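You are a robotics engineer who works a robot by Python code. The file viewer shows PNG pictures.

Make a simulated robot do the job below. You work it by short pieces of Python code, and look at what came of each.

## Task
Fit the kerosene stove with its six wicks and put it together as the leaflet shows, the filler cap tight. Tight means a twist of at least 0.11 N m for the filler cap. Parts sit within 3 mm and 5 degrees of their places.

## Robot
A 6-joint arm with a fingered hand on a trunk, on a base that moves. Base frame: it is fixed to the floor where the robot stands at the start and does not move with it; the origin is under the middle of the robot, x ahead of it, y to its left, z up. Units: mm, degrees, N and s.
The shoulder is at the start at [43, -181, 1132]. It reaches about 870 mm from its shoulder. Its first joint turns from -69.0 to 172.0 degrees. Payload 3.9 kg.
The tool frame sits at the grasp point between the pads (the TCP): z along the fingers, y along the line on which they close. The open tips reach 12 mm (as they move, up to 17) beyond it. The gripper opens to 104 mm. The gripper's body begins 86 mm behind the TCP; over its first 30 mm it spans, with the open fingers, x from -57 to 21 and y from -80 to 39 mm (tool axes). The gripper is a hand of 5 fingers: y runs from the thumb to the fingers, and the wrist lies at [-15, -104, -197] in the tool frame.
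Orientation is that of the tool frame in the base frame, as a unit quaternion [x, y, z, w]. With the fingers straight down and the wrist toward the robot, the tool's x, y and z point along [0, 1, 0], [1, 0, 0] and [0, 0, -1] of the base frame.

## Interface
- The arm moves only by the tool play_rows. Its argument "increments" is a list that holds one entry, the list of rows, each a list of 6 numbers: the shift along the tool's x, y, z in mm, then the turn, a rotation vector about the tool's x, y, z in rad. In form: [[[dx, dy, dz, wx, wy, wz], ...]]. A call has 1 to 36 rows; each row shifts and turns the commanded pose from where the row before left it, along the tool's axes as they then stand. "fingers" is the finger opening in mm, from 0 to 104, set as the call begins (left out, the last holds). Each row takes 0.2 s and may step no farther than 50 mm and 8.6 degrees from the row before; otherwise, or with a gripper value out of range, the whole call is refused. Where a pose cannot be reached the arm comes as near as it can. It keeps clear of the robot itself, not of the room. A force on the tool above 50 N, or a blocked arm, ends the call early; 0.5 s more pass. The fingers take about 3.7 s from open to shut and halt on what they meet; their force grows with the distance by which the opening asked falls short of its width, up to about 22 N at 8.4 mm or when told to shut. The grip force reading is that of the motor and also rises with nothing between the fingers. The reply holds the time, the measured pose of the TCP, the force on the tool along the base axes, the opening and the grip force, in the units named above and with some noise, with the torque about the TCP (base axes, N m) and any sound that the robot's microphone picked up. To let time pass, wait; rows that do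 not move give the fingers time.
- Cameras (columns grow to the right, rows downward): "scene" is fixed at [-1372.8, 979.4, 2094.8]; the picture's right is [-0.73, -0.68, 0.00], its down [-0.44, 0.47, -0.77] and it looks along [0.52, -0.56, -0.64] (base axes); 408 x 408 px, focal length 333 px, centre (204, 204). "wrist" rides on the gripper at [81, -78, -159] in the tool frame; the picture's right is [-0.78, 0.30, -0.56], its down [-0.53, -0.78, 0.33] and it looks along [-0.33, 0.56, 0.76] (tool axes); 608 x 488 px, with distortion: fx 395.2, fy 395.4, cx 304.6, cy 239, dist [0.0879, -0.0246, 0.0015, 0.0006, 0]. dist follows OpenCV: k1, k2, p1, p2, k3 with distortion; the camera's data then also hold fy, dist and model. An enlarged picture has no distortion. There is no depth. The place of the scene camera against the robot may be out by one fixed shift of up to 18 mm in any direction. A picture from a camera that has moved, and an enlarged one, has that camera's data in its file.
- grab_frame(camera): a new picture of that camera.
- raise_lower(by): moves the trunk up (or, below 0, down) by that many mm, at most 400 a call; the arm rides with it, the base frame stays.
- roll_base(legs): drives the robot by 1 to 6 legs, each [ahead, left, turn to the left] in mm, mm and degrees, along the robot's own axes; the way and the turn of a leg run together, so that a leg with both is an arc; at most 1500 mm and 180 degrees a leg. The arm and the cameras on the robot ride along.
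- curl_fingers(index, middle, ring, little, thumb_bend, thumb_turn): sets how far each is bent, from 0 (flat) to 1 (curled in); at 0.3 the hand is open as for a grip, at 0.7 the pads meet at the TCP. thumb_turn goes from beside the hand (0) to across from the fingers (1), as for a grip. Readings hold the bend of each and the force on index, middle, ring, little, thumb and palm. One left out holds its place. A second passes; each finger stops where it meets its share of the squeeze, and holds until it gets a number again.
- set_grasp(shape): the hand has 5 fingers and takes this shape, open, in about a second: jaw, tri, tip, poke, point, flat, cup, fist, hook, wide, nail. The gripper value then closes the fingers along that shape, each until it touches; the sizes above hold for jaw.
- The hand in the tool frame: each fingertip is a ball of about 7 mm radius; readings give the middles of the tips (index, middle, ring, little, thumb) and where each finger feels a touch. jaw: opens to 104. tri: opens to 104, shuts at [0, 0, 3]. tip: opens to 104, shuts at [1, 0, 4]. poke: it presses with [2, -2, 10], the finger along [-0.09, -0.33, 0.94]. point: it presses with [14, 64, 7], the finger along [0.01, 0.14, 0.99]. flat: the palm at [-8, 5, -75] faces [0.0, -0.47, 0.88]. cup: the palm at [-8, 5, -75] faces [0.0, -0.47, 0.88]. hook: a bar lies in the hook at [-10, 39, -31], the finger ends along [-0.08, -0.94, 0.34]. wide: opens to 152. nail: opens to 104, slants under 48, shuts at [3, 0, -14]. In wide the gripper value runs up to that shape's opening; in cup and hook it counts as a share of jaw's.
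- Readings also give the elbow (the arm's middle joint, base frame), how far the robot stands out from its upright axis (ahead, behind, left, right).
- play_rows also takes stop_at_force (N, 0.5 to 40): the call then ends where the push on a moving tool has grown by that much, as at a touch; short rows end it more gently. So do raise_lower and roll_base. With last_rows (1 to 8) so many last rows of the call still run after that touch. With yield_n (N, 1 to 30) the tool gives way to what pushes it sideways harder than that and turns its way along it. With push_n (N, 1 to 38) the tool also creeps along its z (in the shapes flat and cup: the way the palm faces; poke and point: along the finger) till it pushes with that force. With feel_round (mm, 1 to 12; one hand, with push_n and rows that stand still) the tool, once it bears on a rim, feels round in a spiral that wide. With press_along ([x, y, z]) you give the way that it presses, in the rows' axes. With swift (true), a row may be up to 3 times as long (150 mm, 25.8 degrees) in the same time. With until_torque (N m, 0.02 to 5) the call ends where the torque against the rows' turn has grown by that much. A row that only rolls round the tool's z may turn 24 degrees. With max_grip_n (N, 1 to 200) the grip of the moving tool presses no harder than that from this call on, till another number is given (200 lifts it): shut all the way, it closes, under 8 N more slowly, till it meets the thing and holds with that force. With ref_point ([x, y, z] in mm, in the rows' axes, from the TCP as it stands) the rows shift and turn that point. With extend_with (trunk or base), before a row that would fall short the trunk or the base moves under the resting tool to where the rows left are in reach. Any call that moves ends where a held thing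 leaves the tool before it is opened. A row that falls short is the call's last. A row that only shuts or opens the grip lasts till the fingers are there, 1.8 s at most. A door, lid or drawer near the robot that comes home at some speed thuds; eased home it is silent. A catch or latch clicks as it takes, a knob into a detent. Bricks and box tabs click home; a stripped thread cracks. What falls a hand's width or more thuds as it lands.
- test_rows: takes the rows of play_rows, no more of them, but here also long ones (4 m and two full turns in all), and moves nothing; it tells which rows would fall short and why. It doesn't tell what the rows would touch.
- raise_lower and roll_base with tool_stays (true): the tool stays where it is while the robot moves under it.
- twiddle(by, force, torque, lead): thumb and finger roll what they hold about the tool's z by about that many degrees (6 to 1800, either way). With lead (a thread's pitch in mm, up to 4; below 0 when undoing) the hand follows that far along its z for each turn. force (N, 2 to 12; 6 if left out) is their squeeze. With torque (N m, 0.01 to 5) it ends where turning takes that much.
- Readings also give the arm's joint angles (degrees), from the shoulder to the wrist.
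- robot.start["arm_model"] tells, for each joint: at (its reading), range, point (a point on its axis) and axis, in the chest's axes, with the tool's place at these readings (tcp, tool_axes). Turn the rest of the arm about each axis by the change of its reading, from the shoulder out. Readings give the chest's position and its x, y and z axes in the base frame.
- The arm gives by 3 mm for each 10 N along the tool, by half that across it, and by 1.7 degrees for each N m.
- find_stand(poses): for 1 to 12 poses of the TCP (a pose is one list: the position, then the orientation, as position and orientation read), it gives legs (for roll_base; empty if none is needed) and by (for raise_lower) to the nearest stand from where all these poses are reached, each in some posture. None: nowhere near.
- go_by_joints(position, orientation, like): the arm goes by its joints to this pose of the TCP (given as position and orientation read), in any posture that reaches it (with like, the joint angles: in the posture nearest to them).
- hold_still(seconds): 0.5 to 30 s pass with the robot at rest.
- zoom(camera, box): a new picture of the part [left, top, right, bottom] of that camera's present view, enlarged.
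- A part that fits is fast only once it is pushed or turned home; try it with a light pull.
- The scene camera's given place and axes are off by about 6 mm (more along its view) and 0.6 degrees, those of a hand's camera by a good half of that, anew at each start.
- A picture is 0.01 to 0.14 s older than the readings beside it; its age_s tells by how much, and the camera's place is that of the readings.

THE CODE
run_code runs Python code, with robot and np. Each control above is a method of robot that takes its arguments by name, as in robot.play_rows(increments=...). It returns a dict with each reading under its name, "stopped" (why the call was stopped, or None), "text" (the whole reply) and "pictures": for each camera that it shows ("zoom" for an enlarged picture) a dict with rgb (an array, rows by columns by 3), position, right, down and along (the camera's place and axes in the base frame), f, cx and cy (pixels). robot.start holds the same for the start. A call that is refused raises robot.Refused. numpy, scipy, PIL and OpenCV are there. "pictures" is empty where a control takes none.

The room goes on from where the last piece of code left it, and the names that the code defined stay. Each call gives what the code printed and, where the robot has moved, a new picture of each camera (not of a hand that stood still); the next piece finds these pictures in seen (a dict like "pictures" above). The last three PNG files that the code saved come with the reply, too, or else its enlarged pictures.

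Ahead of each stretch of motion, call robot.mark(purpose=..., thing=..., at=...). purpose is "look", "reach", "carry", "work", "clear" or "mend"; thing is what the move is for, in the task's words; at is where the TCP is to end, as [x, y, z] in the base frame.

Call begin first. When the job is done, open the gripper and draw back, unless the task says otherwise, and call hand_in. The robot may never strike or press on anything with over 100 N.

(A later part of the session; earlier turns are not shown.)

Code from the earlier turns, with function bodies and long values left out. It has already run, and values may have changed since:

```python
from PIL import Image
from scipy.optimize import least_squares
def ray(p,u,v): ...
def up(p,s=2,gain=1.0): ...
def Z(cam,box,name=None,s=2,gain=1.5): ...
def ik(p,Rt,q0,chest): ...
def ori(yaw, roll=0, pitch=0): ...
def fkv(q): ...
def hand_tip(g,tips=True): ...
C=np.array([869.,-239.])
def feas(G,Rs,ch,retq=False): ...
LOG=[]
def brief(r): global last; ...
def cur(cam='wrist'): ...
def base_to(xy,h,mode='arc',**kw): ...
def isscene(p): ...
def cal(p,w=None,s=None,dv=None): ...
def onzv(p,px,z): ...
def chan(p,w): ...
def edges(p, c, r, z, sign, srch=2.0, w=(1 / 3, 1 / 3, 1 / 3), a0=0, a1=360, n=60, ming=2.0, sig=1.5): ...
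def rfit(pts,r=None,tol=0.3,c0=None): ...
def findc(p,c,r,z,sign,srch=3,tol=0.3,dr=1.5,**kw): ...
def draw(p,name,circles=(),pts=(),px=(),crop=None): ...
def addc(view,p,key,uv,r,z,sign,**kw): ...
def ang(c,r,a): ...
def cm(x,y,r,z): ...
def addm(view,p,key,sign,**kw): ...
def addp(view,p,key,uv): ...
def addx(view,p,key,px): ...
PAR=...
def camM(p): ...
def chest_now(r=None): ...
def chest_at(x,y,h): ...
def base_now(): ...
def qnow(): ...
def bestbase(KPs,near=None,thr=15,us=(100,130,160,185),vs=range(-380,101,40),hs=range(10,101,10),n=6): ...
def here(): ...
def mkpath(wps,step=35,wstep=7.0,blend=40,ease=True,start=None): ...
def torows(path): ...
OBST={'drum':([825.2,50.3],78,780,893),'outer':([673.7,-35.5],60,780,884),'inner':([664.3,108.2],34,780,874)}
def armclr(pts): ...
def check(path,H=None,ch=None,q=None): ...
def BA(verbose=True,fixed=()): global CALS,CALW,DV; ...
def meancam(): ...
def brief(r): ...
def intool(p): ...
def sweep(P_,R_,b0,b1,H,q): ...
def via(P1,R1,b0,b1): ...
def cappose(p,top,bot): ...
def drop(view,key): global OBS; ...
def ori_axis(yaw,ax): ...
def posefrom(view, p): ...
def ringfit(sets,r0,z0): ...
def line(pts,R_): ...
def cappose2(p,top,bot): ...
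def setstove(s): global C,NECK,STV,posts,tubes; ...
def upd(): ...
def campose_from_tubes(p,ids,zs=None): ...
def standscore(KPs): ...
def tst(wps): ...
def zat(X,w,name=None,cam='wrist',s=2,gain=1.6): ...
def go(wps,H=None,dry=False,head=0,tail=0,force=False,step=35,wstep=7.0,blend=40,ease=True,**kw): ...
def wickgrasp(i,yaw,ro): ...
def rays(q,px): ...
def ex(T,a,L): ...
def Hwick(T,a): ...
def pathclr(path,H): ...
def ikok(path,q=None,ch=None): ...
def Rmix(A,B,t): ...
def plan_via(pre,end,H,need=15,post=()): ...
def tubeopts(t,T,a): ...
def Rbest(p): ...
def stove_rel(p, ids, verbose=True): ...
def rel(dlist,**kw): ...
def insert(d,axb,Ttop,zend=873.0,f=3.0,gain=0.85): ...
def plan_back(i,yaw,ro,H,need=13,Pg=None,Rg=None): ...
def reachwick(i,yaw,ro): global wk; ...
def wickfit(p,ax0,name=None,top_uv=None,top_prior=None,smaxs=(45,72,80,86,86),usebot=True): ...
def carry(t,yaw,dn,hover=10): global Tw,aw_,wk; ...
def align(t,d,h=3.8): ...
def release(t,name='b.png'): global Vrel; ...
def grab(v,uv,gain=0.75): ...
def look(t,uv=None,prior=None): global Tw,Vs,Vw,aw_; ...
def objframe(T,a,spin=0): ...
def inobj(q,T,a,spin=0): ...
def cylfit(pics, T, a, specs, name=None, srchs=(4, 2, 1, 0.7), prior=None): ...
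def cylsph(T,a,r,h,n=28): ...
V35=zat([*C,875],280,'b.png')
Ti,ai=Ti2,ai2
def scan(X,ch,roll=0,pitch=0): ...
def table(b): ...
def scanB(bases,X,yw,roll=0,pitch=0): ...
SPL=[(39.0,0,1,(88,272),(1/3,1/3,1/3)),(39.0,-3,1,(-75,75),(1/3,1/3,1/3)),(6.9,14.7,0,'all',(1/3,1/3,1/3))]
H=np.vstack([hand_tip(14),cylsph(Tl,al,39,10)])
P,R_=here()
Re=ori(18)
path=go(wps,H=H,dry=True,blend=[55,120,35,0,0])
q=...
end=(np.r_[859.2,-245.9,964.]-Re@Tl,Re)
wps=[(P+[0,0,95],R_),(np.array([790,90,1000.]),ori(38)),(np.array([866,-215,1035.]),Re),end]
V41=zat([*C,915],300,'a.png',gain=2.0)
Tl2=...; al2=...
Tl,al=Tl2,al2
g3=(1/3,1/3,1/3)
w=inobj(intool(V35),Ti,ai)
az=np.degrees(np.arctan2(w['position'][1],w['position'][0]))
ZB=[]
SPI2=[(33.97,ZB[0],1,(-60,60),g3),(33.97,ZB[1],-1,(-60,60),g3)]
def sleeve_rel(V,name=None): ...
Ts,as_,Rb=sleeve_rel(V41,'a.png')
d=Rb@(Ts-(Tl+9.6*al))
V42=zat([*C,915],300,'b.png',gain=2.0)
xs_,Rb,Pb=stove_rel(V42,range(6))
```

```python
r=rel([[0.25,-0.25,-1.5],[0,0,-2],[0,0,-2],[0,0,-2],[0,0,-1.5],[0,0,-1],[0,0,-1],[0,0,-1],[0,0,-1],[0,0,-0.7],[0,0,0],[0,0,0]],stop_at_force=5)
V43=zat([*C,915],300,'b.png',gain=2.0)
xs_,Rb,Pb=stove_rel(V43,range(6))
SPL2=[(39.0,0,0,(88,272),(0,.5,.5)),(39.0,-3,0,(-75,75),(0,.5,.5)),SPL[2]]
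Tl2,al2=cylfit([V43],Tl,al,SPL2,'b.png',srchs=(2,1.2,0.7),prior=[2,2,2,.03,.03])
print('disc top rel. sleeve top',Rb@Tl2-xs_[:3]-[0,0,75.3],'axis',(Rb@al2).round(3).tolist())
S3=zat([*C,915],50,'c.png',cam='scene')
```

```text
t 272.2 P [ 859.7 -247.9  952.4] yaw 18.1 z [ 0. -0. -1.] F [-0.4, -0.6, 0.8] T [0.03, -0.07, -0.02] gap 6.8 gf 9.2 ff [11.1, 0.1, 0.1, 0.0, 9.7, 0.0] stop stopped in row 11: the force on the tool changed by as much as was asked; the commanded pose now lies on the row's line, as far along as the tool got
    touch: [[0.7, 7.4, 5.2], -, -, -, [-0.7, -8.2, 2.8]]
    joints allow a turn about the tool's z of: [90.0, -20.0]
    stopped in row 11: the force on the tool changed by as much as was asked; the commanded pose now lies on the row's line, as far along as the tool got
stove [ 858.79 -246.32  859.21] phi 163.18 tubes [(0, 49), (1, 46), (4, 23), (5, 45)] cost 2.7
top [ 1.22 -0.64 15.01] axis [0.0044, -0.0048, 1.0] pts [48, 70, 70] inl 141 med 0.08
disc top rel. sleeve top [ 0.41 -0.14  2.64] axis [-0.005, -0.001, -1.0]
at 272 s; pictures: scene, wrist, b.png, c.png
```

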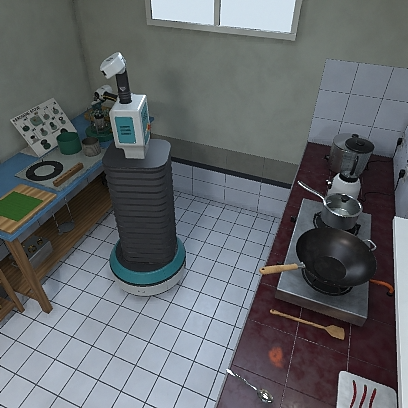

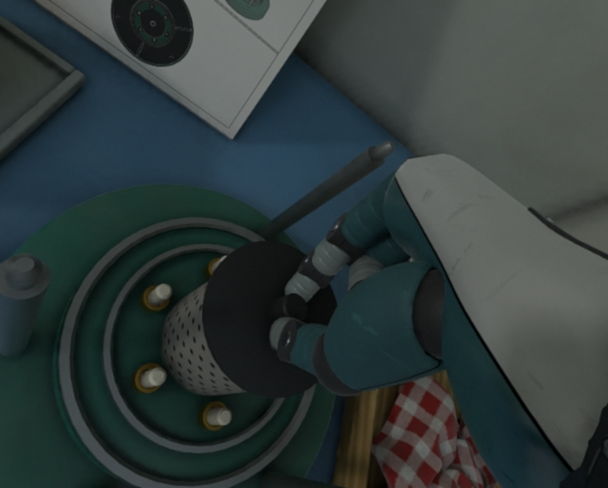

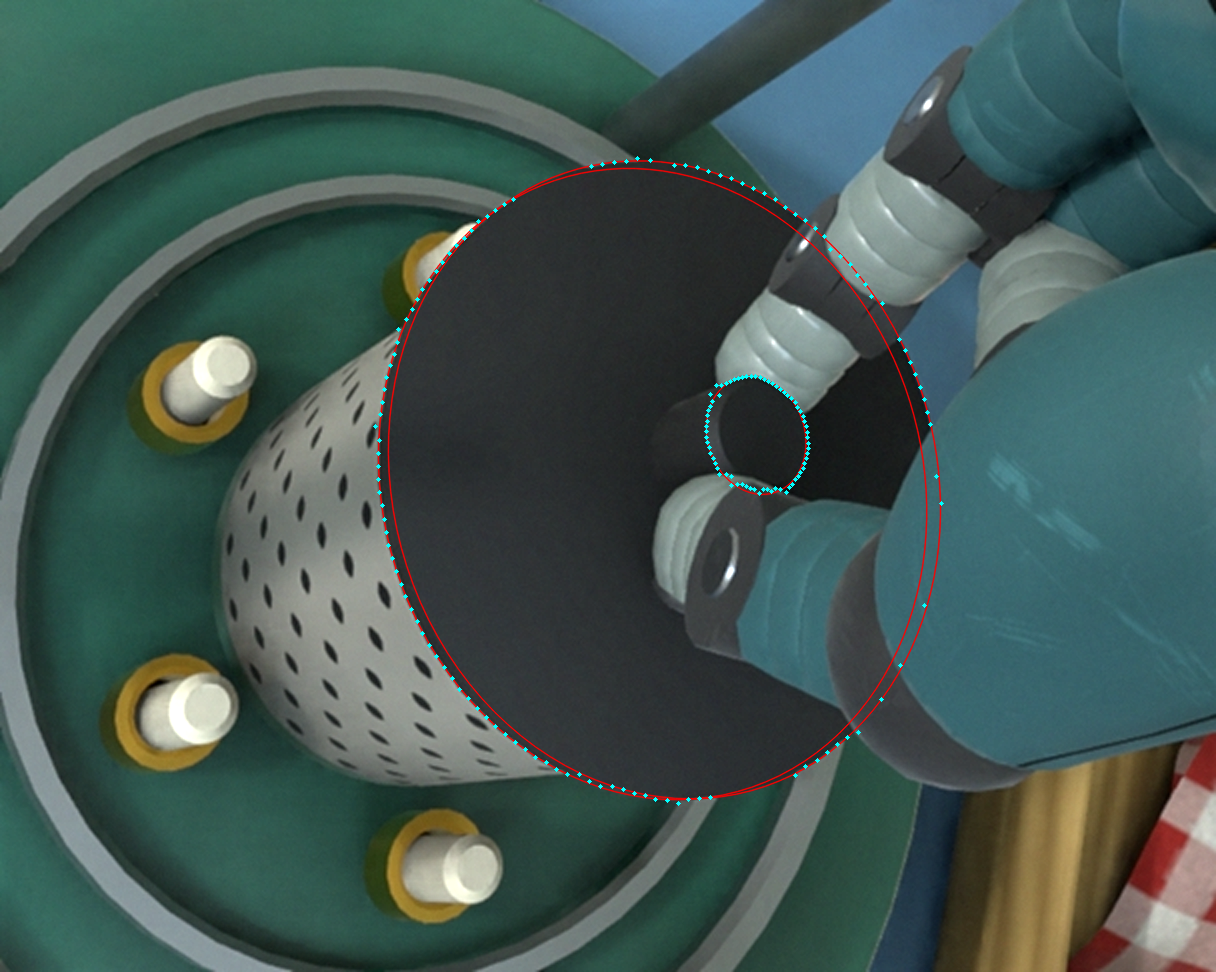

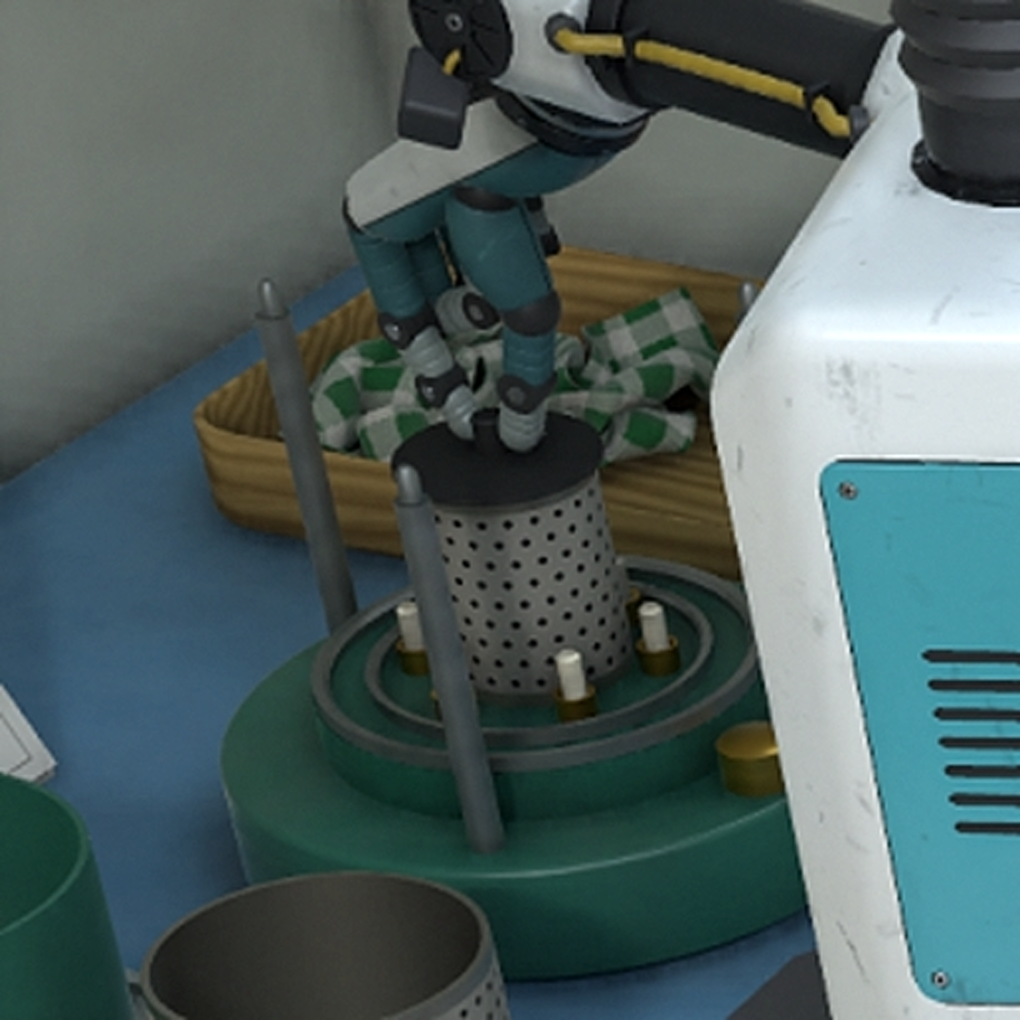

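```python
V44=zat([*(C+[-30,20]),855],380,None,gain=2.0)
xs_,Rb,Pb=stove_rel(V43,range(6))
def relcam(p,R_,org=(0,0,0)):
    t=intool(p);w=dict(t);w['position']=R_@t['position']-org
    for k in('right','down','along'):w[k]=R_@t[k]
    return w
w=relcam(V44,Rb,xs_[:3]);az=np.degrees(np.arctan2(w['position'][1],w['position'][0]));print(w['position'],az)
RIM=[];allpx=[]
for r0,z0,sg,a0,a1 in[(61,-4,1,-55,55),(80,-3.5,1,-45,45),(65,-4,-1,62,125),(65,-4,-1,-125,-62),(85,-3.5,-1,48,125),(85,-3.5,-1,-125,-48)]:
    px=edges(w,np.zeros(2),r0,z0,sg,1.8,w=(1,0,0),a0=az+a0,a1=az+a1,n=60)
    allpx+=list(px)
    print(r0,len(px),[(z,round(np.median(np.linalg.norm(onzv(w,px,z)[:,:2],axis=1)),2),round(np.std(np.linalg.norm(onzv(w,px,z)[:,:2],axis=1)),2)) for z in(-6,-5,-4,-3,-2)])
draw(w,'a.png',circles=[((0,0),61,-4),((0,0),65,-4),((0,0),80,-4),((0,0),85,-4)],px=allpx)
V45=zat([*ang(C,72,az-85),855],90,'b.png',gain=2.4)
```

```text
stove [ 858.79 -246.32  859.21] phi 163.18 tubes [(0, 49), (1, 46), (4, 23), (5, 45)] cost 2.7
[-97.93  49.3  250.27] 153.27602181121242
61 60 [(-6, np.float64(61.38), np.float64(0.12)), (-5, np.float64(61.53), np.float64(0.07)), (-4, np.float64(61.65), np.float64(0.05)), (-3, np.float64(61.79), np.float64(0.08)), (-2, np.float64(61.93), np.float64(0.13))]
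80 60 [(-6, np.float64(80.5), np.float64(0.09)), (-5, np.float64(80.58), np.float64(0.06)), (-4, np.float64(80.65), np.float64(0.06)), (-3, np.float64(80.73), np.float64(0.07)), (-2, np.float64(80.8), np.float64(0.1))]
65 59 [(-6, np.float64(65.59), np.float64(0.29)), (-5, np.float64(65.32), np.float64(0.16)), (-4, np.float64(65.05), np.float64(0.06)), (-3, np.float64(64.78), np.float64(0.12)), (-2, np.float64(64.51), np.float64(0.25))]
65 57 [(-6, np.float64(65.47), np.float64(0.25)), (-5, np.float64(65.18), np.float64(0.13)), (-4, np.float64(64.94), np.float64(0.08)), (-3, np.float64(64.66), np.float64(0.16)), (-2, np.float64(64.38), np.float64(0.28))]
85 33 [(-6, np.float64(85.9), np.float64(0.2)), (-5, np.float64(85.49), np.float64(0.12)), (-4, np.float64(85.04), np.float64(0.07)), (-3, np.float64(84.64), np.float64(0.11)), (-2, np.float64(84.17), np.float64(0.18))]
85 60 [(-6, np.float64(85.55), np.float64(0.3)), (-5, np.float64(85.23), np.float64(0.15)), (-4, np.float64(84.92), np.float64(0.08)), (-3, np.float64(84.59), np.float64(0.21)), (-2, np.float64(84.27), np.float64(0.36))]
at 272 s; pictures: a.png, b.png
```

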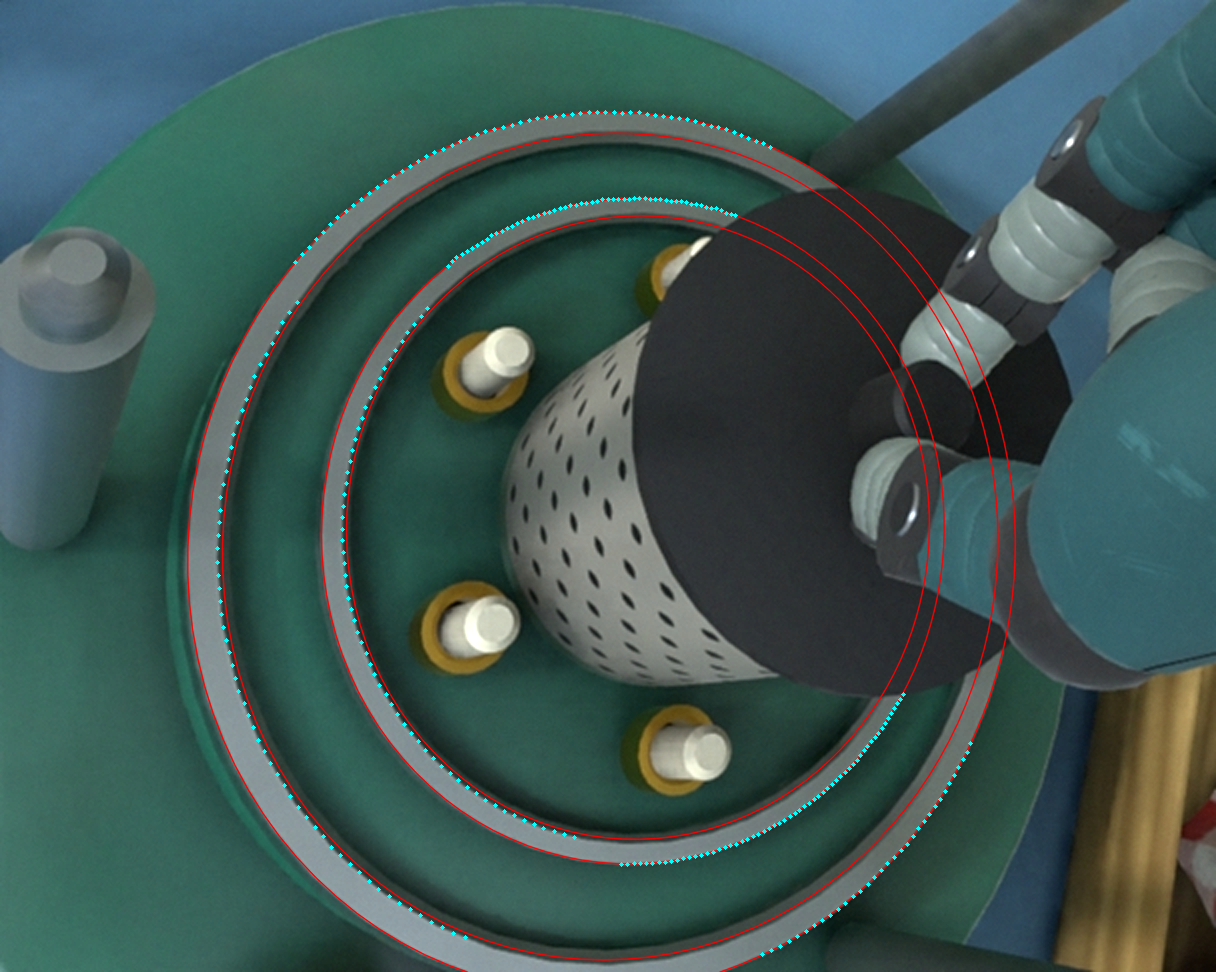

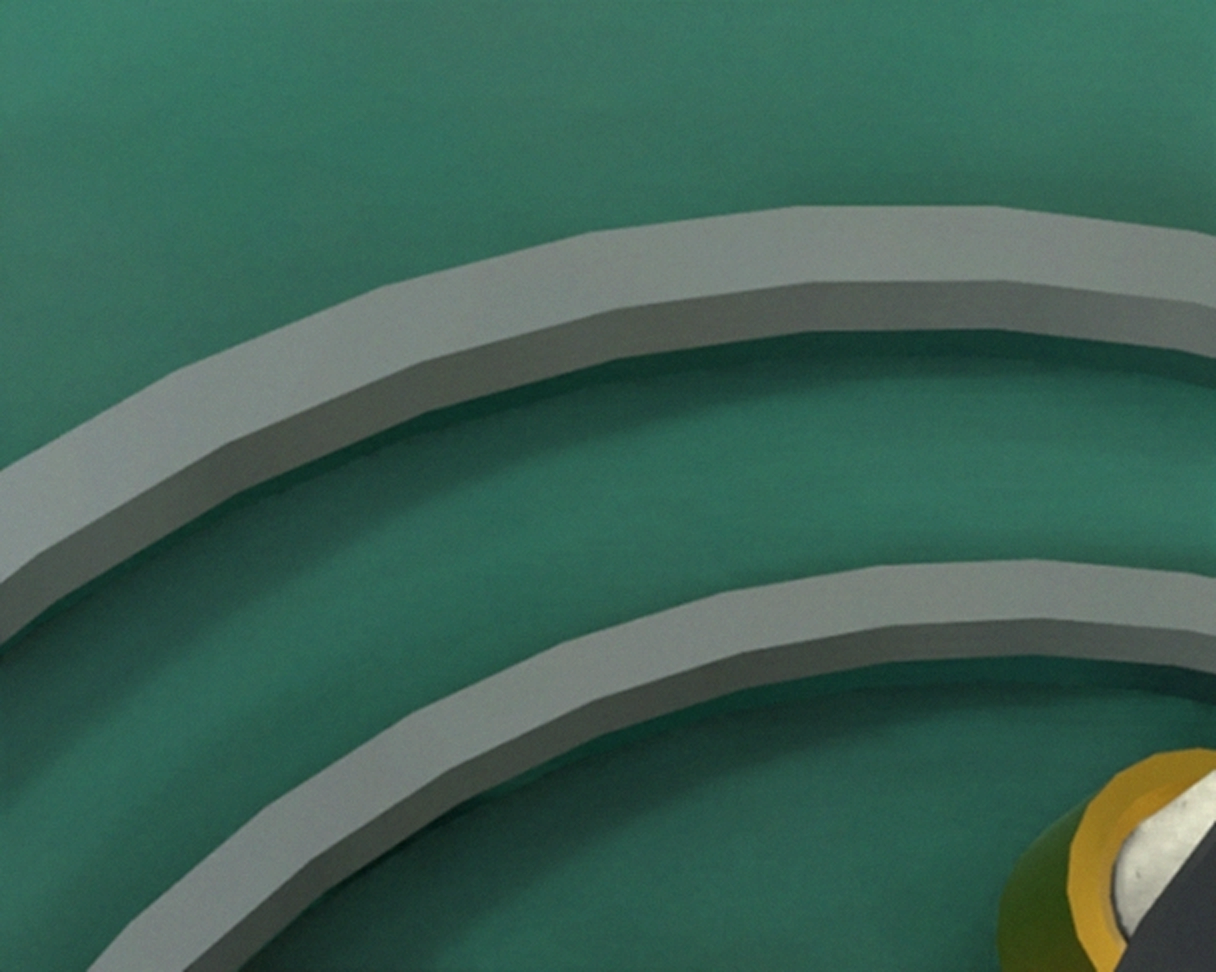

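```python
def rim_rel(p,name=None,use=(1,2),mask=None,c0=None):
    R_=Rbest(p);P_=(here()[0]+p['position']-R_@meancam()[0])/2;w=relcam(p,R_)
    x=np.r_[(C if c0 is None else c0)-P_[:2],PAR['zt']-4-P_[2]];z0=x[2];rob=lambda e:np.sign(e)*np.sqrt(np.log1p(e*e))
    for s_ in(2,1,0.7):
        v=w['position'][:2]-x[:2];az=np.degrees(np.arctan2(v[1],v[0]));rho=np.linalg.norm(v);ob=[]
        for k,ri,ro in((1,61.65,65.0),(2,80.65,85.0)):
            if k not in use:continue
            hw=np.degrees(np.arccos(min(1,ro/rho)))
            for r_,sg,a0,a1 in((ri,1,-130,130),(ro,-1,hw+3,140),(ro,-1,-140,-hw-3)):
                px=edges(w,x[:2],r_,x[2],sg,s_,w=(1,0,0),a0=az+a0,a1=az+a1,n=int((a1-a0)/2),ming=2.5)
                if len(px) and mask is not None: px=px[~mask(px)]
                if len(px):ob.append((r_,px))
        def f(x,raw=False):
            e=np.concatenate([np.linalg.norm(onzv(w,px,x[2])[:,:2]-x[:2],axis=1)-r_ for r_,px in ob])
            return e if raw else np.r_[rob(e/(0.15*s_)),(x[2]-z0)/0.15]
        x=least_squares(f,x).x
    e=f(x,True);print('rims: stove',(x+P_+[0,0,4]).round(2),'pts',len(e),'inl',(np.abs(e)<0.2).sum())
    if name:draw(w,name,circles=[(x[:2],r_,x[2]) for r_ in set(o[0] for o in ob)],px=np.vstack([o[1] for o in ob]))
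    return x+[0,0,4],R_,P_
print(rim_rel(V44)[0],xs_)
P,R_=here();OUT=np.array([673.4,-35.5])
OBST['inner']=(C.copy(),39,780,937.5)
Ro=ori(-12);H=hand_tip(34)
wps=[(P+[0,0,95],R_),(np.array([720,-85,1035.]),ori(-6)),(np.r_[OUT,925.]+Ro@[3,0,0],Ro)]
path=mkpath(wps,blend=[40,70,0,0]);print(pathclr(path,H).round(),ikok(path))
assert pathclr(path,H)[3:].min()>25
robot.mark(purpose='clear',thing='lid of the inner sleeve',at=[float(x) for x in P+[0,0,3]])
r=rel([[0,0,0],[0,0,1],[0,0,2]],fingers=32)
assert r['finger_gap']>27
robot.mark(purpose='reach',thing='outer sleeve',at=[674.0,-32.6,877.0])
r=go(wps,H=H,blend=[40,70,0,0],fingers=104)
r=brief(robot.set_grasp(shape='wide'));print(r['text'])
V46=zat([*OUT,870],420,'a.png',gain=2.0)
S4=zat([*OUT,900],60,'b.png',cam='scene')
```

```text
rims: stove [ 858.77 -246.36  859.17] pts 382 inl 381
[ -1.39   1.01 -92.99] [ -1.38   1.05 -92.95 163.18   7.83]
[ 5. 16. 39. 74. 81. 58. 47. 46. 54. 71. 80. 82. 60. 41. 31.] -1
t 274.0 P [ 859.8 -246.3  954.8] yaw 18.1 z [-0. -0. -1.] F [0.1, -0.3, 0.3] T [0.02, 0.01, 0.0] gap 31.7 gf 0.0 ff [0.0, 0.0, 0.1, 0.0, 0.1, 0.0] stop None
    joints allow a turn about the tool's z of: [90.0, -20.0]
rows 14 margin 11 sing 12 err 32.6 arm (134, 'p1') hand (18.7, 'inner') q [-55. 125. 118.  30. -51. 144.]
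would fall short: row 5, 6, 7, 8, 9, 10, 11, 12, 13, 14 (row 5: the arm can't take that pose from this posture; short by 24.0 mm and 3.0 degrees; another posture of the arm reaches the last pose; with extend_with the robot looks for a place from which the rows are in reach)
fingertips at the last pose, as now bent (base frame): [[698.0, -39.0, 921.0], [669.0, -42.0, 971.0], [663.0, -57.0, 979.0], [659.0, -67.0, 986.0], [651.0, -29.0, 921.0]]
Traceback (most recent call last):
  File "code113", line 31, in <module>
    r=go(wps,H=H,blend=[40,70,0,0],fingers=104)
  File "code60", line 7, in go
    if not ok and not force: raise RuntimeError('path check failed')
                             ^^^^^^^^^^^^^^^^^^^^^^^^^^^^^^^^^^^^^^^
RuntimeError: path check failed
at 274 s; pictures: scene, wrist
```

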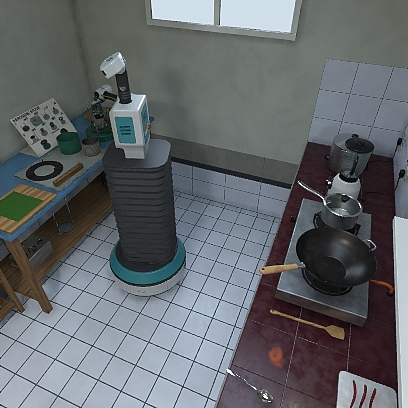

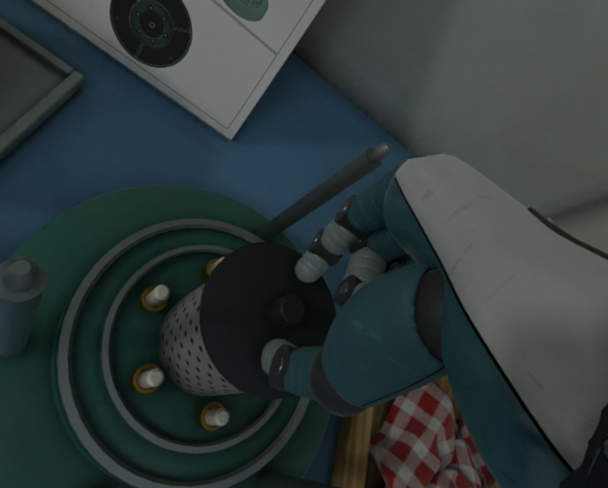

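```python
ch=chest_now()
xs=np.arange(640,941,20);ysg=np.arange(80,-301,-20)
def fmap(z,yaw,roll=0,pitch=0):
    G=np.array([[x,y,z] for y in ysg for x in xs],float);s,Q,SS=feas(G,np.tile(ori(yaw,roll,pitch),(len(G),1,1)),ch,True)
    body=Q[:,1]+8+0.25*(Q[:,0]-16);m=np.where(s<0,-1,np.minimum(s,body+3)).reshape(len(ysg),-1)
    print('z',z,'yaw',yaw);print('    ',' '.join('%3d'%x for x in xs))
    for y,row in zip(ysg,m): print('%4d'%y,' '.join('%3d'%v if v>=0 else '  .' for v in row))
fmap(1040,-15);fmap(1040,18);fmap(1090,-20)
```

```text
z 1040 yaw -15
     640 660 680 700 720 740 760 780 800 820 840 860 880 900 920 940
  80   3   4   6   8  10  12  15  18  21  24  28  26  20  10   .   .
  60   2   3   5   7   9  11  14  17  20  23  27  28  22  14   .   .
  40   2   2   3   5   8  10  13  16  19  22  26  29  24  17   2   .
  20   9   9   8   7   7   9  12  15  18  21  25  29  25  19   8   .
   0  11  15  15  13  12  10  12  14  18  21  24  28  26  20  12   .
 -20  10  14  18  20  18  16  13  14  17  20  24  28  27  21  14   .
 -40   9  13  17  21  24  22  19  16  17  20  24  28  27  22  15   .
 -60   9  13  16  19  23  26  24  21  18  21  24  27  27  23  16   0
 -80   .   1   8  13  17  21  25  26  22  21  24  28  27  23  17   3
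-100   .   .   .   0  10  16  21  24  25  23  25  28  26  23  17   5
-120   .   .   .   .   .   7  15  20  23  24  26  27  25  22  17   6
-140   .   .   .   .   .   .   5  15  20  22  24  25  24  22  16   6
-160   .   .   .   .   .   .   .   6  16  20  22  23  23  21  16   5
-180   .   .   .   .   .   .   .   .   9  17  19  22  22  20  15   3
-200   .   .   .   .   .   .   .   .   .  12  18  20  20  19  14   0
-220   .   .   .   .   .   .   .   .   .   5  15  18  19  18  13   .
-240   .   .   .   .   .   .   .   .   .   .  12  16  17  16  11   .
-260   .   .   .   .   .   .   .   .   .   .   7  14  16  15   9   .
-280   .   .   .   .   .   .   .   .   .   .   0  12  15  13   7   .
-300   .   .   .   .   .   .   .   .   .   .   .  10  13  12   1   .
z 1040 yaw 18
     640 660 680 700 720 740 760 780 800 820 840 860 880 900 920 940
  80  12  11  10  13  15  17  20  23  25  28  32  29  23  16   .   .
  60  15  17  16  14  15  17  20  22  25  28  31  29  25  18   5   .
  40  14  18  22  20  18  18  20  22  25  27  30  30  25  19   9   .
  20  13  13  21  25  24  21  21  23  25  28  30  30  26  20  11   .
   0  11  15  16  22  25  24  23  24  26  28  30  29  26  21  12   .
 -20   .   5  11  14  18  24  24  26  27  29  30  29  26  21  13   .
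 -40   .   .   .   6  12  19  23  24  26  28  29  28  25  21  14   .
 -60   .   .   .   .   .  10  18  22  23  26  27  26  24  21  14   .
 -80   .   .   .   .   .   .  10  18  20  23  25  25  24  20  14   .
-100   .   .   .   .   .   .   .  11  18  21  23  24  23  19  13   .
-120   .   .   .   .   .   .   .   .  13  18  21  22  21  18  12   .
-140   .   .   .   .   .   .   .   .   5  14  18  20  20  17  11   .
-160   .   .   .   .   .   .   .   .   .  10  16  19  19  16  10   .
-180   .   .   .   .   .   .   .   .   .   3  13  17  17  15   8   .
-200   .   .   .   .   .   .   .   .   .   .  11  15  16  13   5   .
-220   .   .   .   .   .   .   .   .   .   .   8  13  14  12   .   .
-240   .   .   .   .   .   .   .   .   .   .   4  12  13  10   .   .
-260   .   .   .   .   .   .   .   .   .   .   0  11  12   7   .   .
-280   .   .   .   .   .   .   .   .   .   .   .   9  10   3   .   .
-300   .   .   .   .   .   .   .   .   .   .   .   8   8   .   .   .
z 1090 yaw -20
     640 660 680 700 720 740 760 780 800 820 840 860 880 900 920 940
  80   .   .   0   1   4   6   9  12  15  18  22  25  19   8   .   .
  60   .   .   .   0   2   5   7  10  14  17  21  26  21  13   .   .
  40   .   .   .   .   1   4   6   9  13  16  20  24  23  16   .   .
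  20   4   4   3   3   2   2   5   8  12  15  19  23  24  18   7   .
   0  10  11  10   9   8   6   5   8  11  15  18  23  25  20  10   .
 -20   9  13  17  16  14  12  10   8  10  14  18  22  26  21  13   .
 -40   8  12  16  20  21  18  15  13  11  14  17  21  26  22  14   .
 -60   8  11  16  19  22  24  21  18  15  14  17  21  26  22  15   .
 -80   .   5  10  14  18  21  24  23  20  16  17  21  25  22  16   2
-100   .   .   .   5  11  16  20  23  24  21  17  21  25  22  16   4
-120   .   .   .   .   .   9  15  20  23  23  21  22  25  22  16   5
-140   .   .   .   .   .   .   8  15  20  22  21  22  24  21  16   6
-160   .   .   .   .   .   .   .   8  16  20  20  23  23  20  16   5
-180   .   .   .   .   .   .   .   .  10  17  19  21  22  20  15   4
-200   .   .   .   .   .   .   .   .   .  13  17  20  20  19  14   0
-220   .   .   .   .   .   .   .   .   .   7  15  18  19  17  13   .
-240   .   .   .   .   .   .   .   .   .   .  12  16  17  16  11   .
-260   .   .   .   .   .   .   .   .   .   .   8  14  16  15  10   .
-280   .   .   .   .   .   .   .   .   .   .   0  12  14  13   7   .
-300   .   .   .   .   .   .   .   .   .   .   .  10  13  12   4   .
at 274 s; pictures: none, as the robot has not moved
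```

```python
P,R_=here();Ro=ori(-18);H=hand_tip(104)
wps=[(P+[6,6,85],ori(10)),(np.array([835,-95,1030.]),ori(-15)),(np.r_[OUT,925.]+Ro@[3,0,0],Ro)]
bl=[45,90,0,0]
path=mkpath(wps,blend=bl);pc=pathclr(path,H);print(pc.round(),pathclr(path,hand_tip(40)).round(),ikok(path))
assert pc[3:].min()>15 and ikok(path)>5
r=go(wps,H=H,blend=bl,fingers=104)
assert r['stopped'] is None
r=brief(robot.set_grasp(shape='wide'));print(r['text'])
V46=zat([*OUT,870],420,'a.png',gain=2.0)
S4=zat([*OUT,900],60,'b.png',cam='scene')
```

```text
[18. 25. 29. 38. 55. 39. 43. 63. 62. 55. 51. 62. 50. 38. 31.] [ 7. 18. 41. 65. 66. 49. 48. 58. 62. 55. 51. 62. 49. 37. 31.] 10.704275902727252
rows 14 margin 19 sing 43 err 0.3 arm (135, 'p1') hand (25.2, 'inner') q [  8.  25. 109.  -7. -96.  57.]
t 277.8 P [676.3 -34.3 923.9] yaw -17.8 z [ 0.01 -0.   -1.  ] F [1.0, -0.5, 0.3] T [0.02, -0.01, -0.03] gap 101.4 gf 0.1 ff [0.0, 0.0, 0.1, 0.0, 0.1, 0.0] stop None
    joints allow a turn about the tool's z of: [40.0, -150.0]
t 278.7 P [676.3 -34.5 923.6] yaw -17.8 z [ 0. -0. -1.] F [0.6, 0.2, 1.1] T [-0.02, 0.02, -0.02] gap 151.2 gf 0.0 ff [0.0, 0.0, 0.0, 0.1, 0.0, 0.1] stop None
t: 278.7
position: [676.3, -34.5, 923.6]
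orientation: [0.808, 0.589, 0.001, 0.002]
force: [0.6, 0.2, 1.1]
torque: [-0.02, 0.02, -0.02]
finger_gap: 151.2
grasp_force: 0.0
shape: wide
bend: [0.15, 0.2, 0.19, 0.1, 0.0, 1.0]
finger forces: [0.0, 0.0, 0.0, 0.1, 0.0, 0.1]
fingertips: [[5.4, 81.6, -14.1], [-11.9, 76.8, -10.9], [-29.0, 76.2, -11.4], [-46.7, 71.2, -29.7], [0.3, -83.0, -15.8]]
joint angles: [7.2, 25.1, 0.0, 109.6, -6.7, -95.9, 57.4]
elbow: [340.8, -175.0, 990.1]
trunk travel left (down, up): [-389.0, 68.0]
robot x, y, heading: [76.4, 19.7, 40.1]
stands out: [486.0, 297.0, 292.0, 524.0]
chest position: [58.2, 1.4, 1285.5]
chest axes: [[0.768, 0.6403, -0.0139], [-0.6404, 0.7681, 0.0031], [0.0126, 0.0066, 0.9999]]
at 279 s; pictures: scene, wrist, a.png, b.png
```

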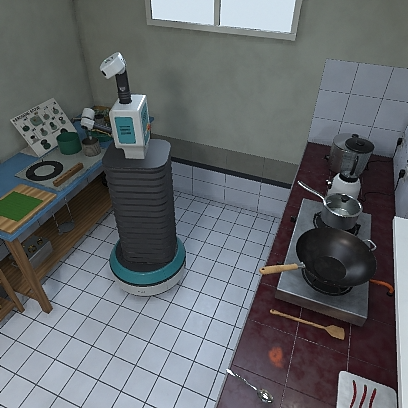

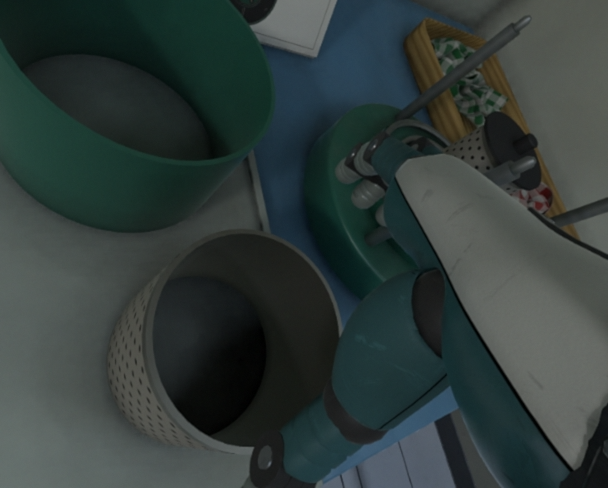

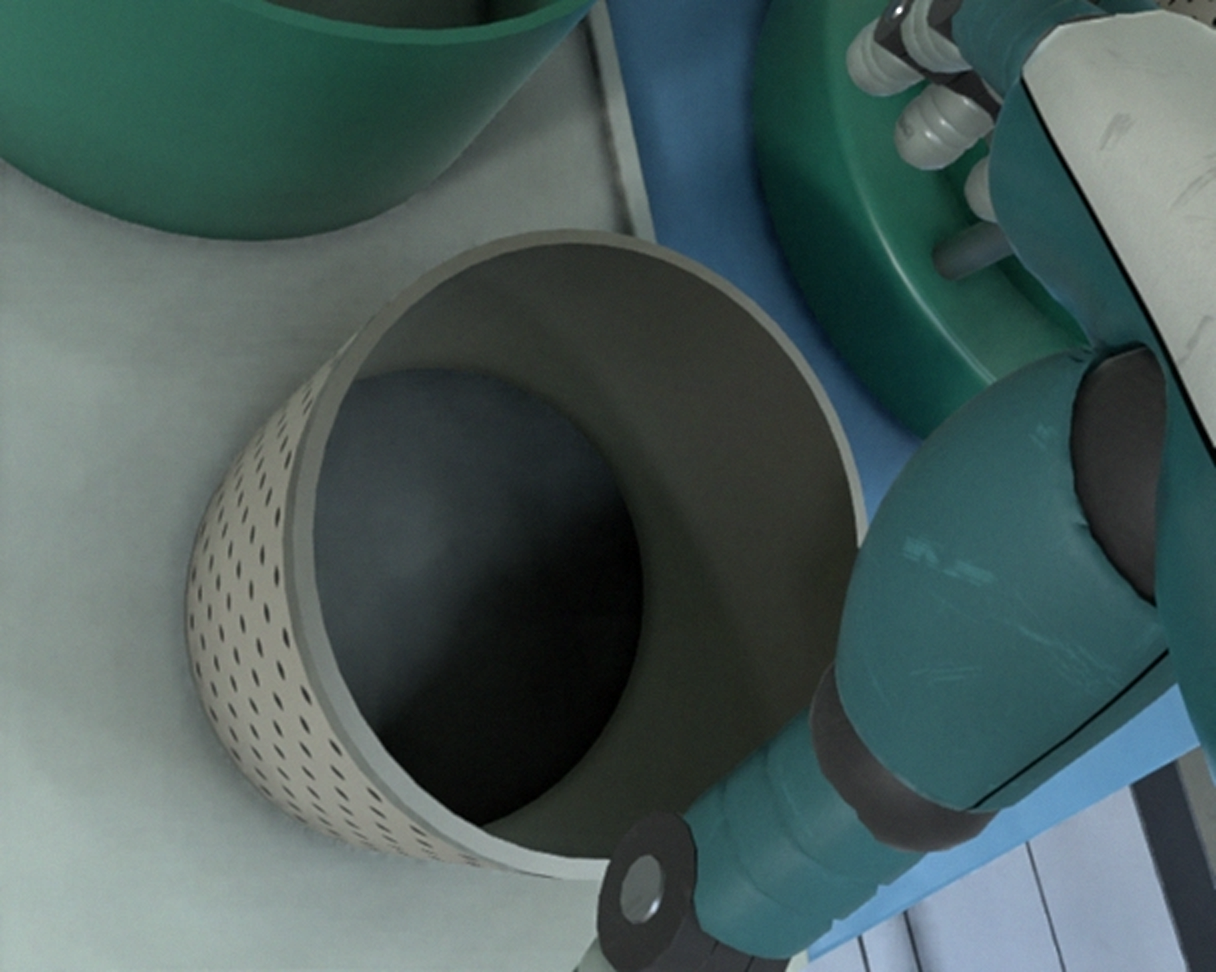

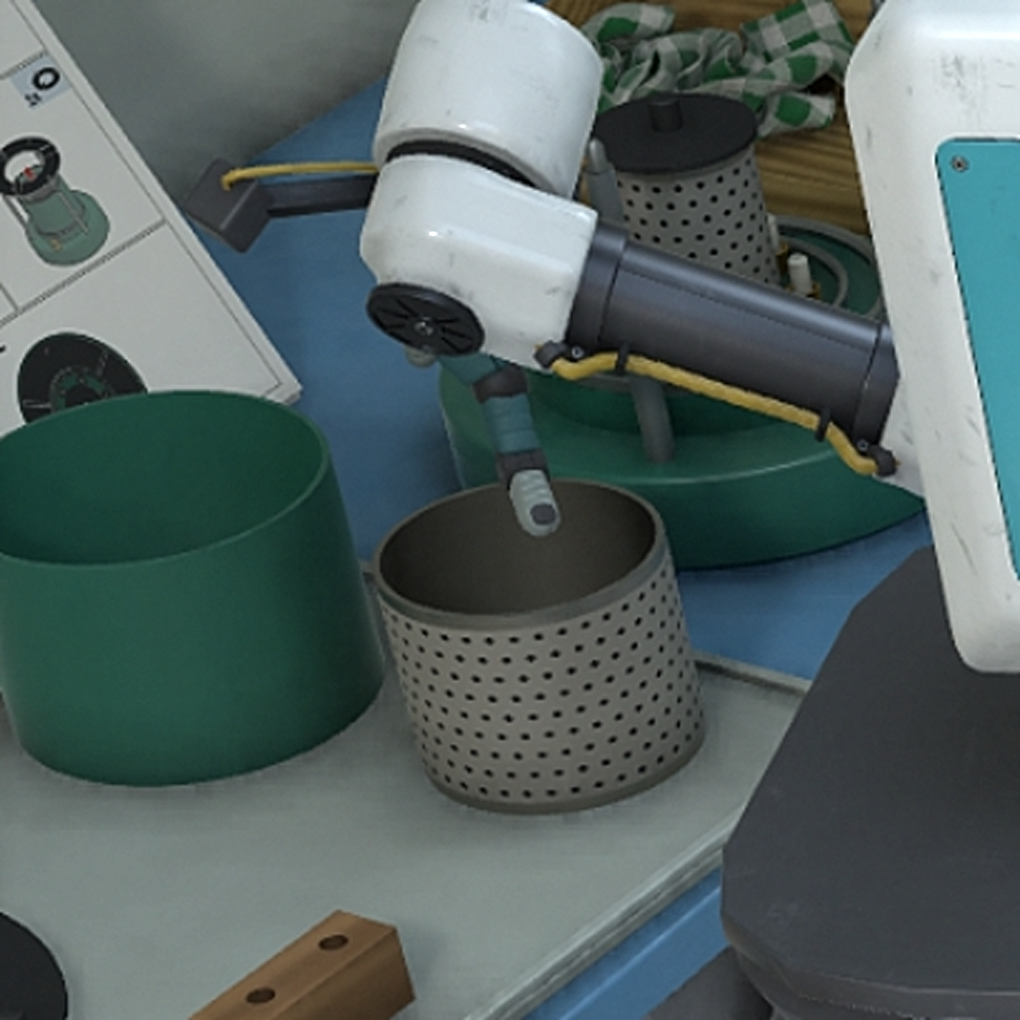

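```python
W1=Z('wrist',[315,120,435,216.3],'a.png',gain=2.4)
W2=Z('wrist',[210,360,370,488],'b.png',gain=2.4)
ft=np.array(last['fingertips'])
draw(intool(W1),'a.png',pts=ft[:3]);draw(intool(W2),'b.png',pts=ft[4:])
print(robot.start['text'][:1500])
```

```text
t: 0.0
position: [465.6, -395.9, 1068.4]
orientation: [0.707, 0.707, 0.001, -0.001]
force: [0.5, -0.2, -0.8]
torque: [0.03, 0.03, -0.02]
finger_gap: 103.6
grasp_force: 0.0
shape: jaw
bend: [0.3, 0.3, 0.3, 0.3, 0.3, 0.97]
finger forces: [0.0, 0.0, 0.0, 0.0, 0.0, 0.1]
fingertips: [[6.1, 58.3, 3.0], [-10.8, 58.6, 3.7], [-28.5, 59.1, -0.4], [-43.0, 57.3, -19.4], [-0.4, -59.0, 1.6]]
joint angles: [15.7, 111.3, 0.0, 123.3, 90.2, -55.1, 38.7]
elbow: [54.9, -490.0, 1254.5]
trunk travel left (down, up): [-241.0, 216.0]
robot x, y, heading: [2.9, 2.0, 0.2]
stands out: [541.0, 284.0, 284.0, 572.0]
chest position: [3.3, -5.5, 1135.7]
chest axes: [[0.9923, 0.0005, -0.1241], [0.0, 1.0, 0.0038], [0.1241, -0.0037, 0.9923]]
at 279 s; pictures: a.png, b.png
```

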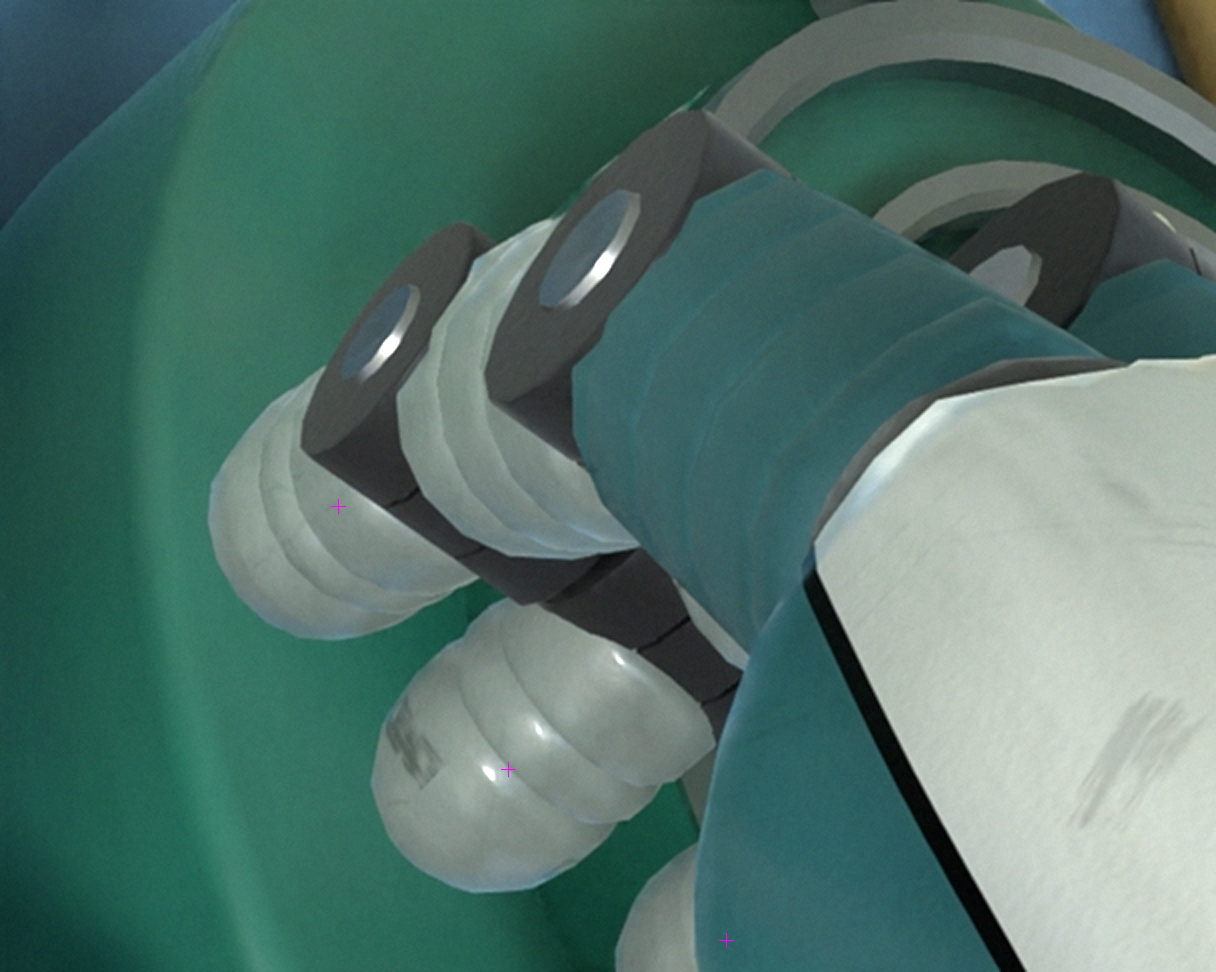

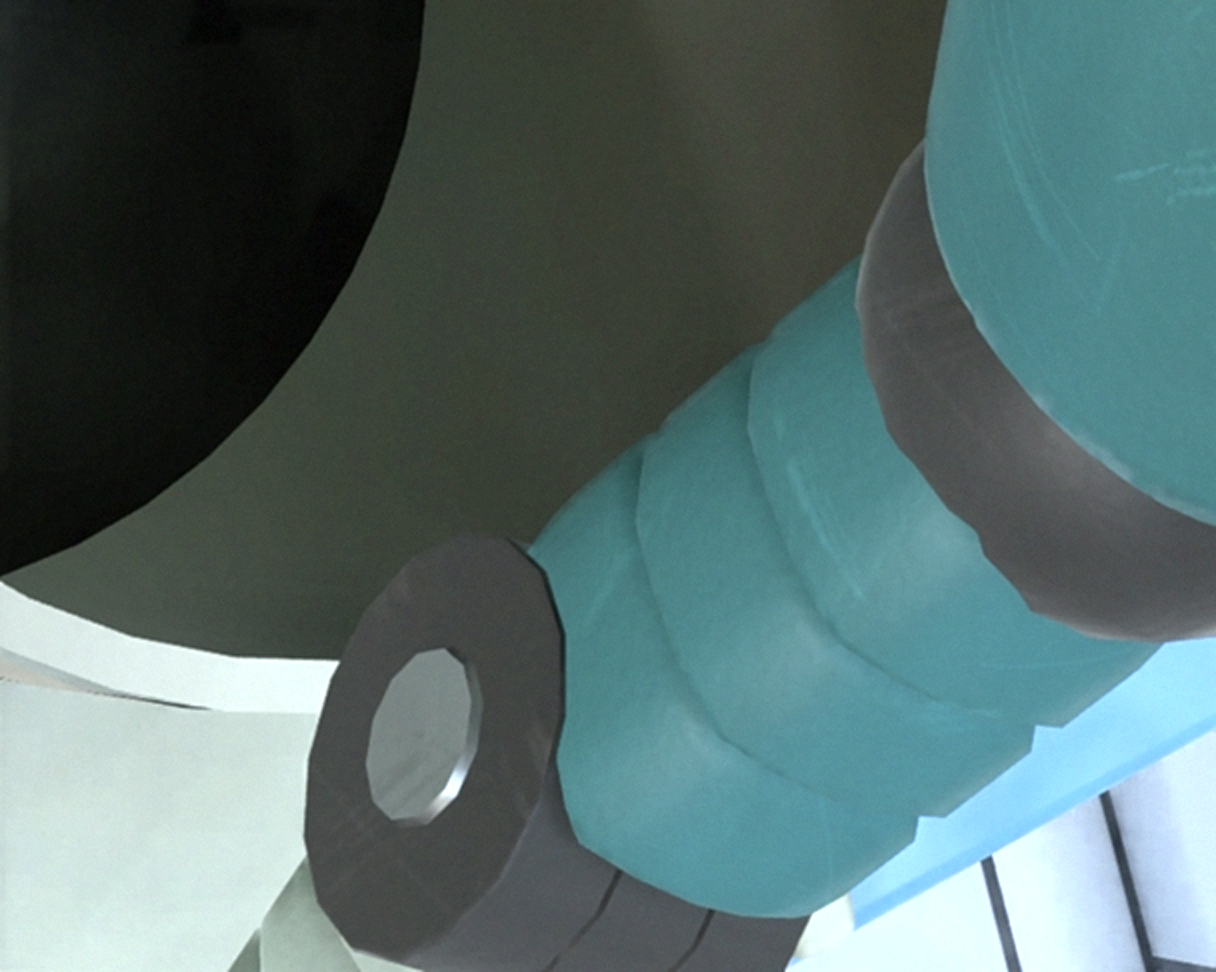

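```python
def onx(p,u,v,x):
    o,d=ray(p,u,v);return o+d*(x-o[0])/d[0]
for x in(13,14.5,16): print('index',x,'DIP',onx(intool(W1),377,332,x),'PIP',onx(intool(W1),585,249,x+1.5))
for x in(8,9.5,11): print('thumb',x,'IP',onx(intool(W2),420,735,x))
w0=intool(robot.start['pictures']['wrist'])
Image.fromarray(up(robot.start['pictures']['wrist'],2,1.8)['rgb']).save('a.png')
seen_=set()
for L in LOG:
    if 'bend' in L:
        k=(L['shape'],round(L['bend'][0]*20),round(L['bend'][4]*20))
        if k not in seen_ and max(L['finger forces'])<1: seen_.add(k);print(L['shape'],L['finger_gap'],L['bend'],L['fingertips'])
```

```text
index 13 DIP [ 13.    79.65 -26.83] PIP [ 14.5   68.55 -47.46]
index 14.5 DIP [ 14.5   76.01 -29.84] PIP [ 16.    65.09 -50.05]
index 16 DIP [ 16.    72.36 -32.85] PIP [ 17.5   61.62 -52.65]
thumb 8 IP [  8.   -65.12 -28.85]
thumb 9.5 IP [  9.5  -65.41 -31.6 ]
thumb 11 IP [ 11.   -65.7  -34.34]
tip 104.1 [0.3, 0.93, 0.95, 0.96, 0.3, 0.97] [[-0.3, 57.9, 2.6], [-9.0, -2.8, -46.6], [-24.8, -6.7, -55.3], [-35.8, -8.1, -61.7], [-0.4, -60.2, 2.2]]
tip 44.3 [0.53, 0.93, 0.95, 0.96, 0.52, 1.0] [[-0.5, 28.5, 3.5], [-8.8, -4.2, -47.1], [-24.8, -8.5, -55.1], [-35.8, -8.1, -61.7], [0.8, -29.7, 2.8]]
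tip 35.9 [0.56, 0.93, 0.95, 0.96, 0.56, 1.0] [[-0.1, 24.2, 3.9], [-8.3, -4.1, -47.2], [-25.6, -7.3, -54.3], [-36.0, -8.0, -61.9], [-0.4, -24.2, 2.8]]
tip 28.7 [0.58, 0.95, 0.98, 0.99, 0.62, 1.0] [[8.7, 22.6, 4.3], [-7.2, -1.9, -51.0], [-24.9, -6.8, -59.0], [-37.1, -6.8, -66.2], [-8.0, -20.6, 3.4]]
tip 19.9 [0.62, 0.93, 0.95, 0.96, 0.63, 1.0] [[0.1, 17.6, 5.2], [-7.9, -3.7, -47.9], [-25.2, -7.6, -55.0], [-36.0, -7.3, -61.9], [0.6, -18.0, 2.9]]
tip 84.3 [0.37, 0.93, 0.95, 0.96, 0.38, 0.98] [[-0.2, 50.1, 3.7], [-7.6, -3.1, -48.5], [-25.3, -6.9, -55.2], [-35.9, -7.9, -61.7], [0.2, -51.4, 3.3]]
tip 31.7 [0.57, 0.93, 0.95, 0.96, 0.58, 1.0] [[-0.6, 23.8, 4.0], [-9.0, -4.2, -46.9], [-25.4, -6.6, -54.8], [-36.2, -8.1, -62.0], [0.5, -23.5, 3.4]]
wide 151.2 [0.15, 0.2, 0.19, 0.1, 0.0, 1.0] [[5.4, 81.6, -14.1], [-11.9, 76.8, -10.9], [-29.0, 76.2, -11.4], [-46.7, 71.2, -29.7], [0.3, -83.0, -15.8]]
at 279 s; pictures: a.png
```

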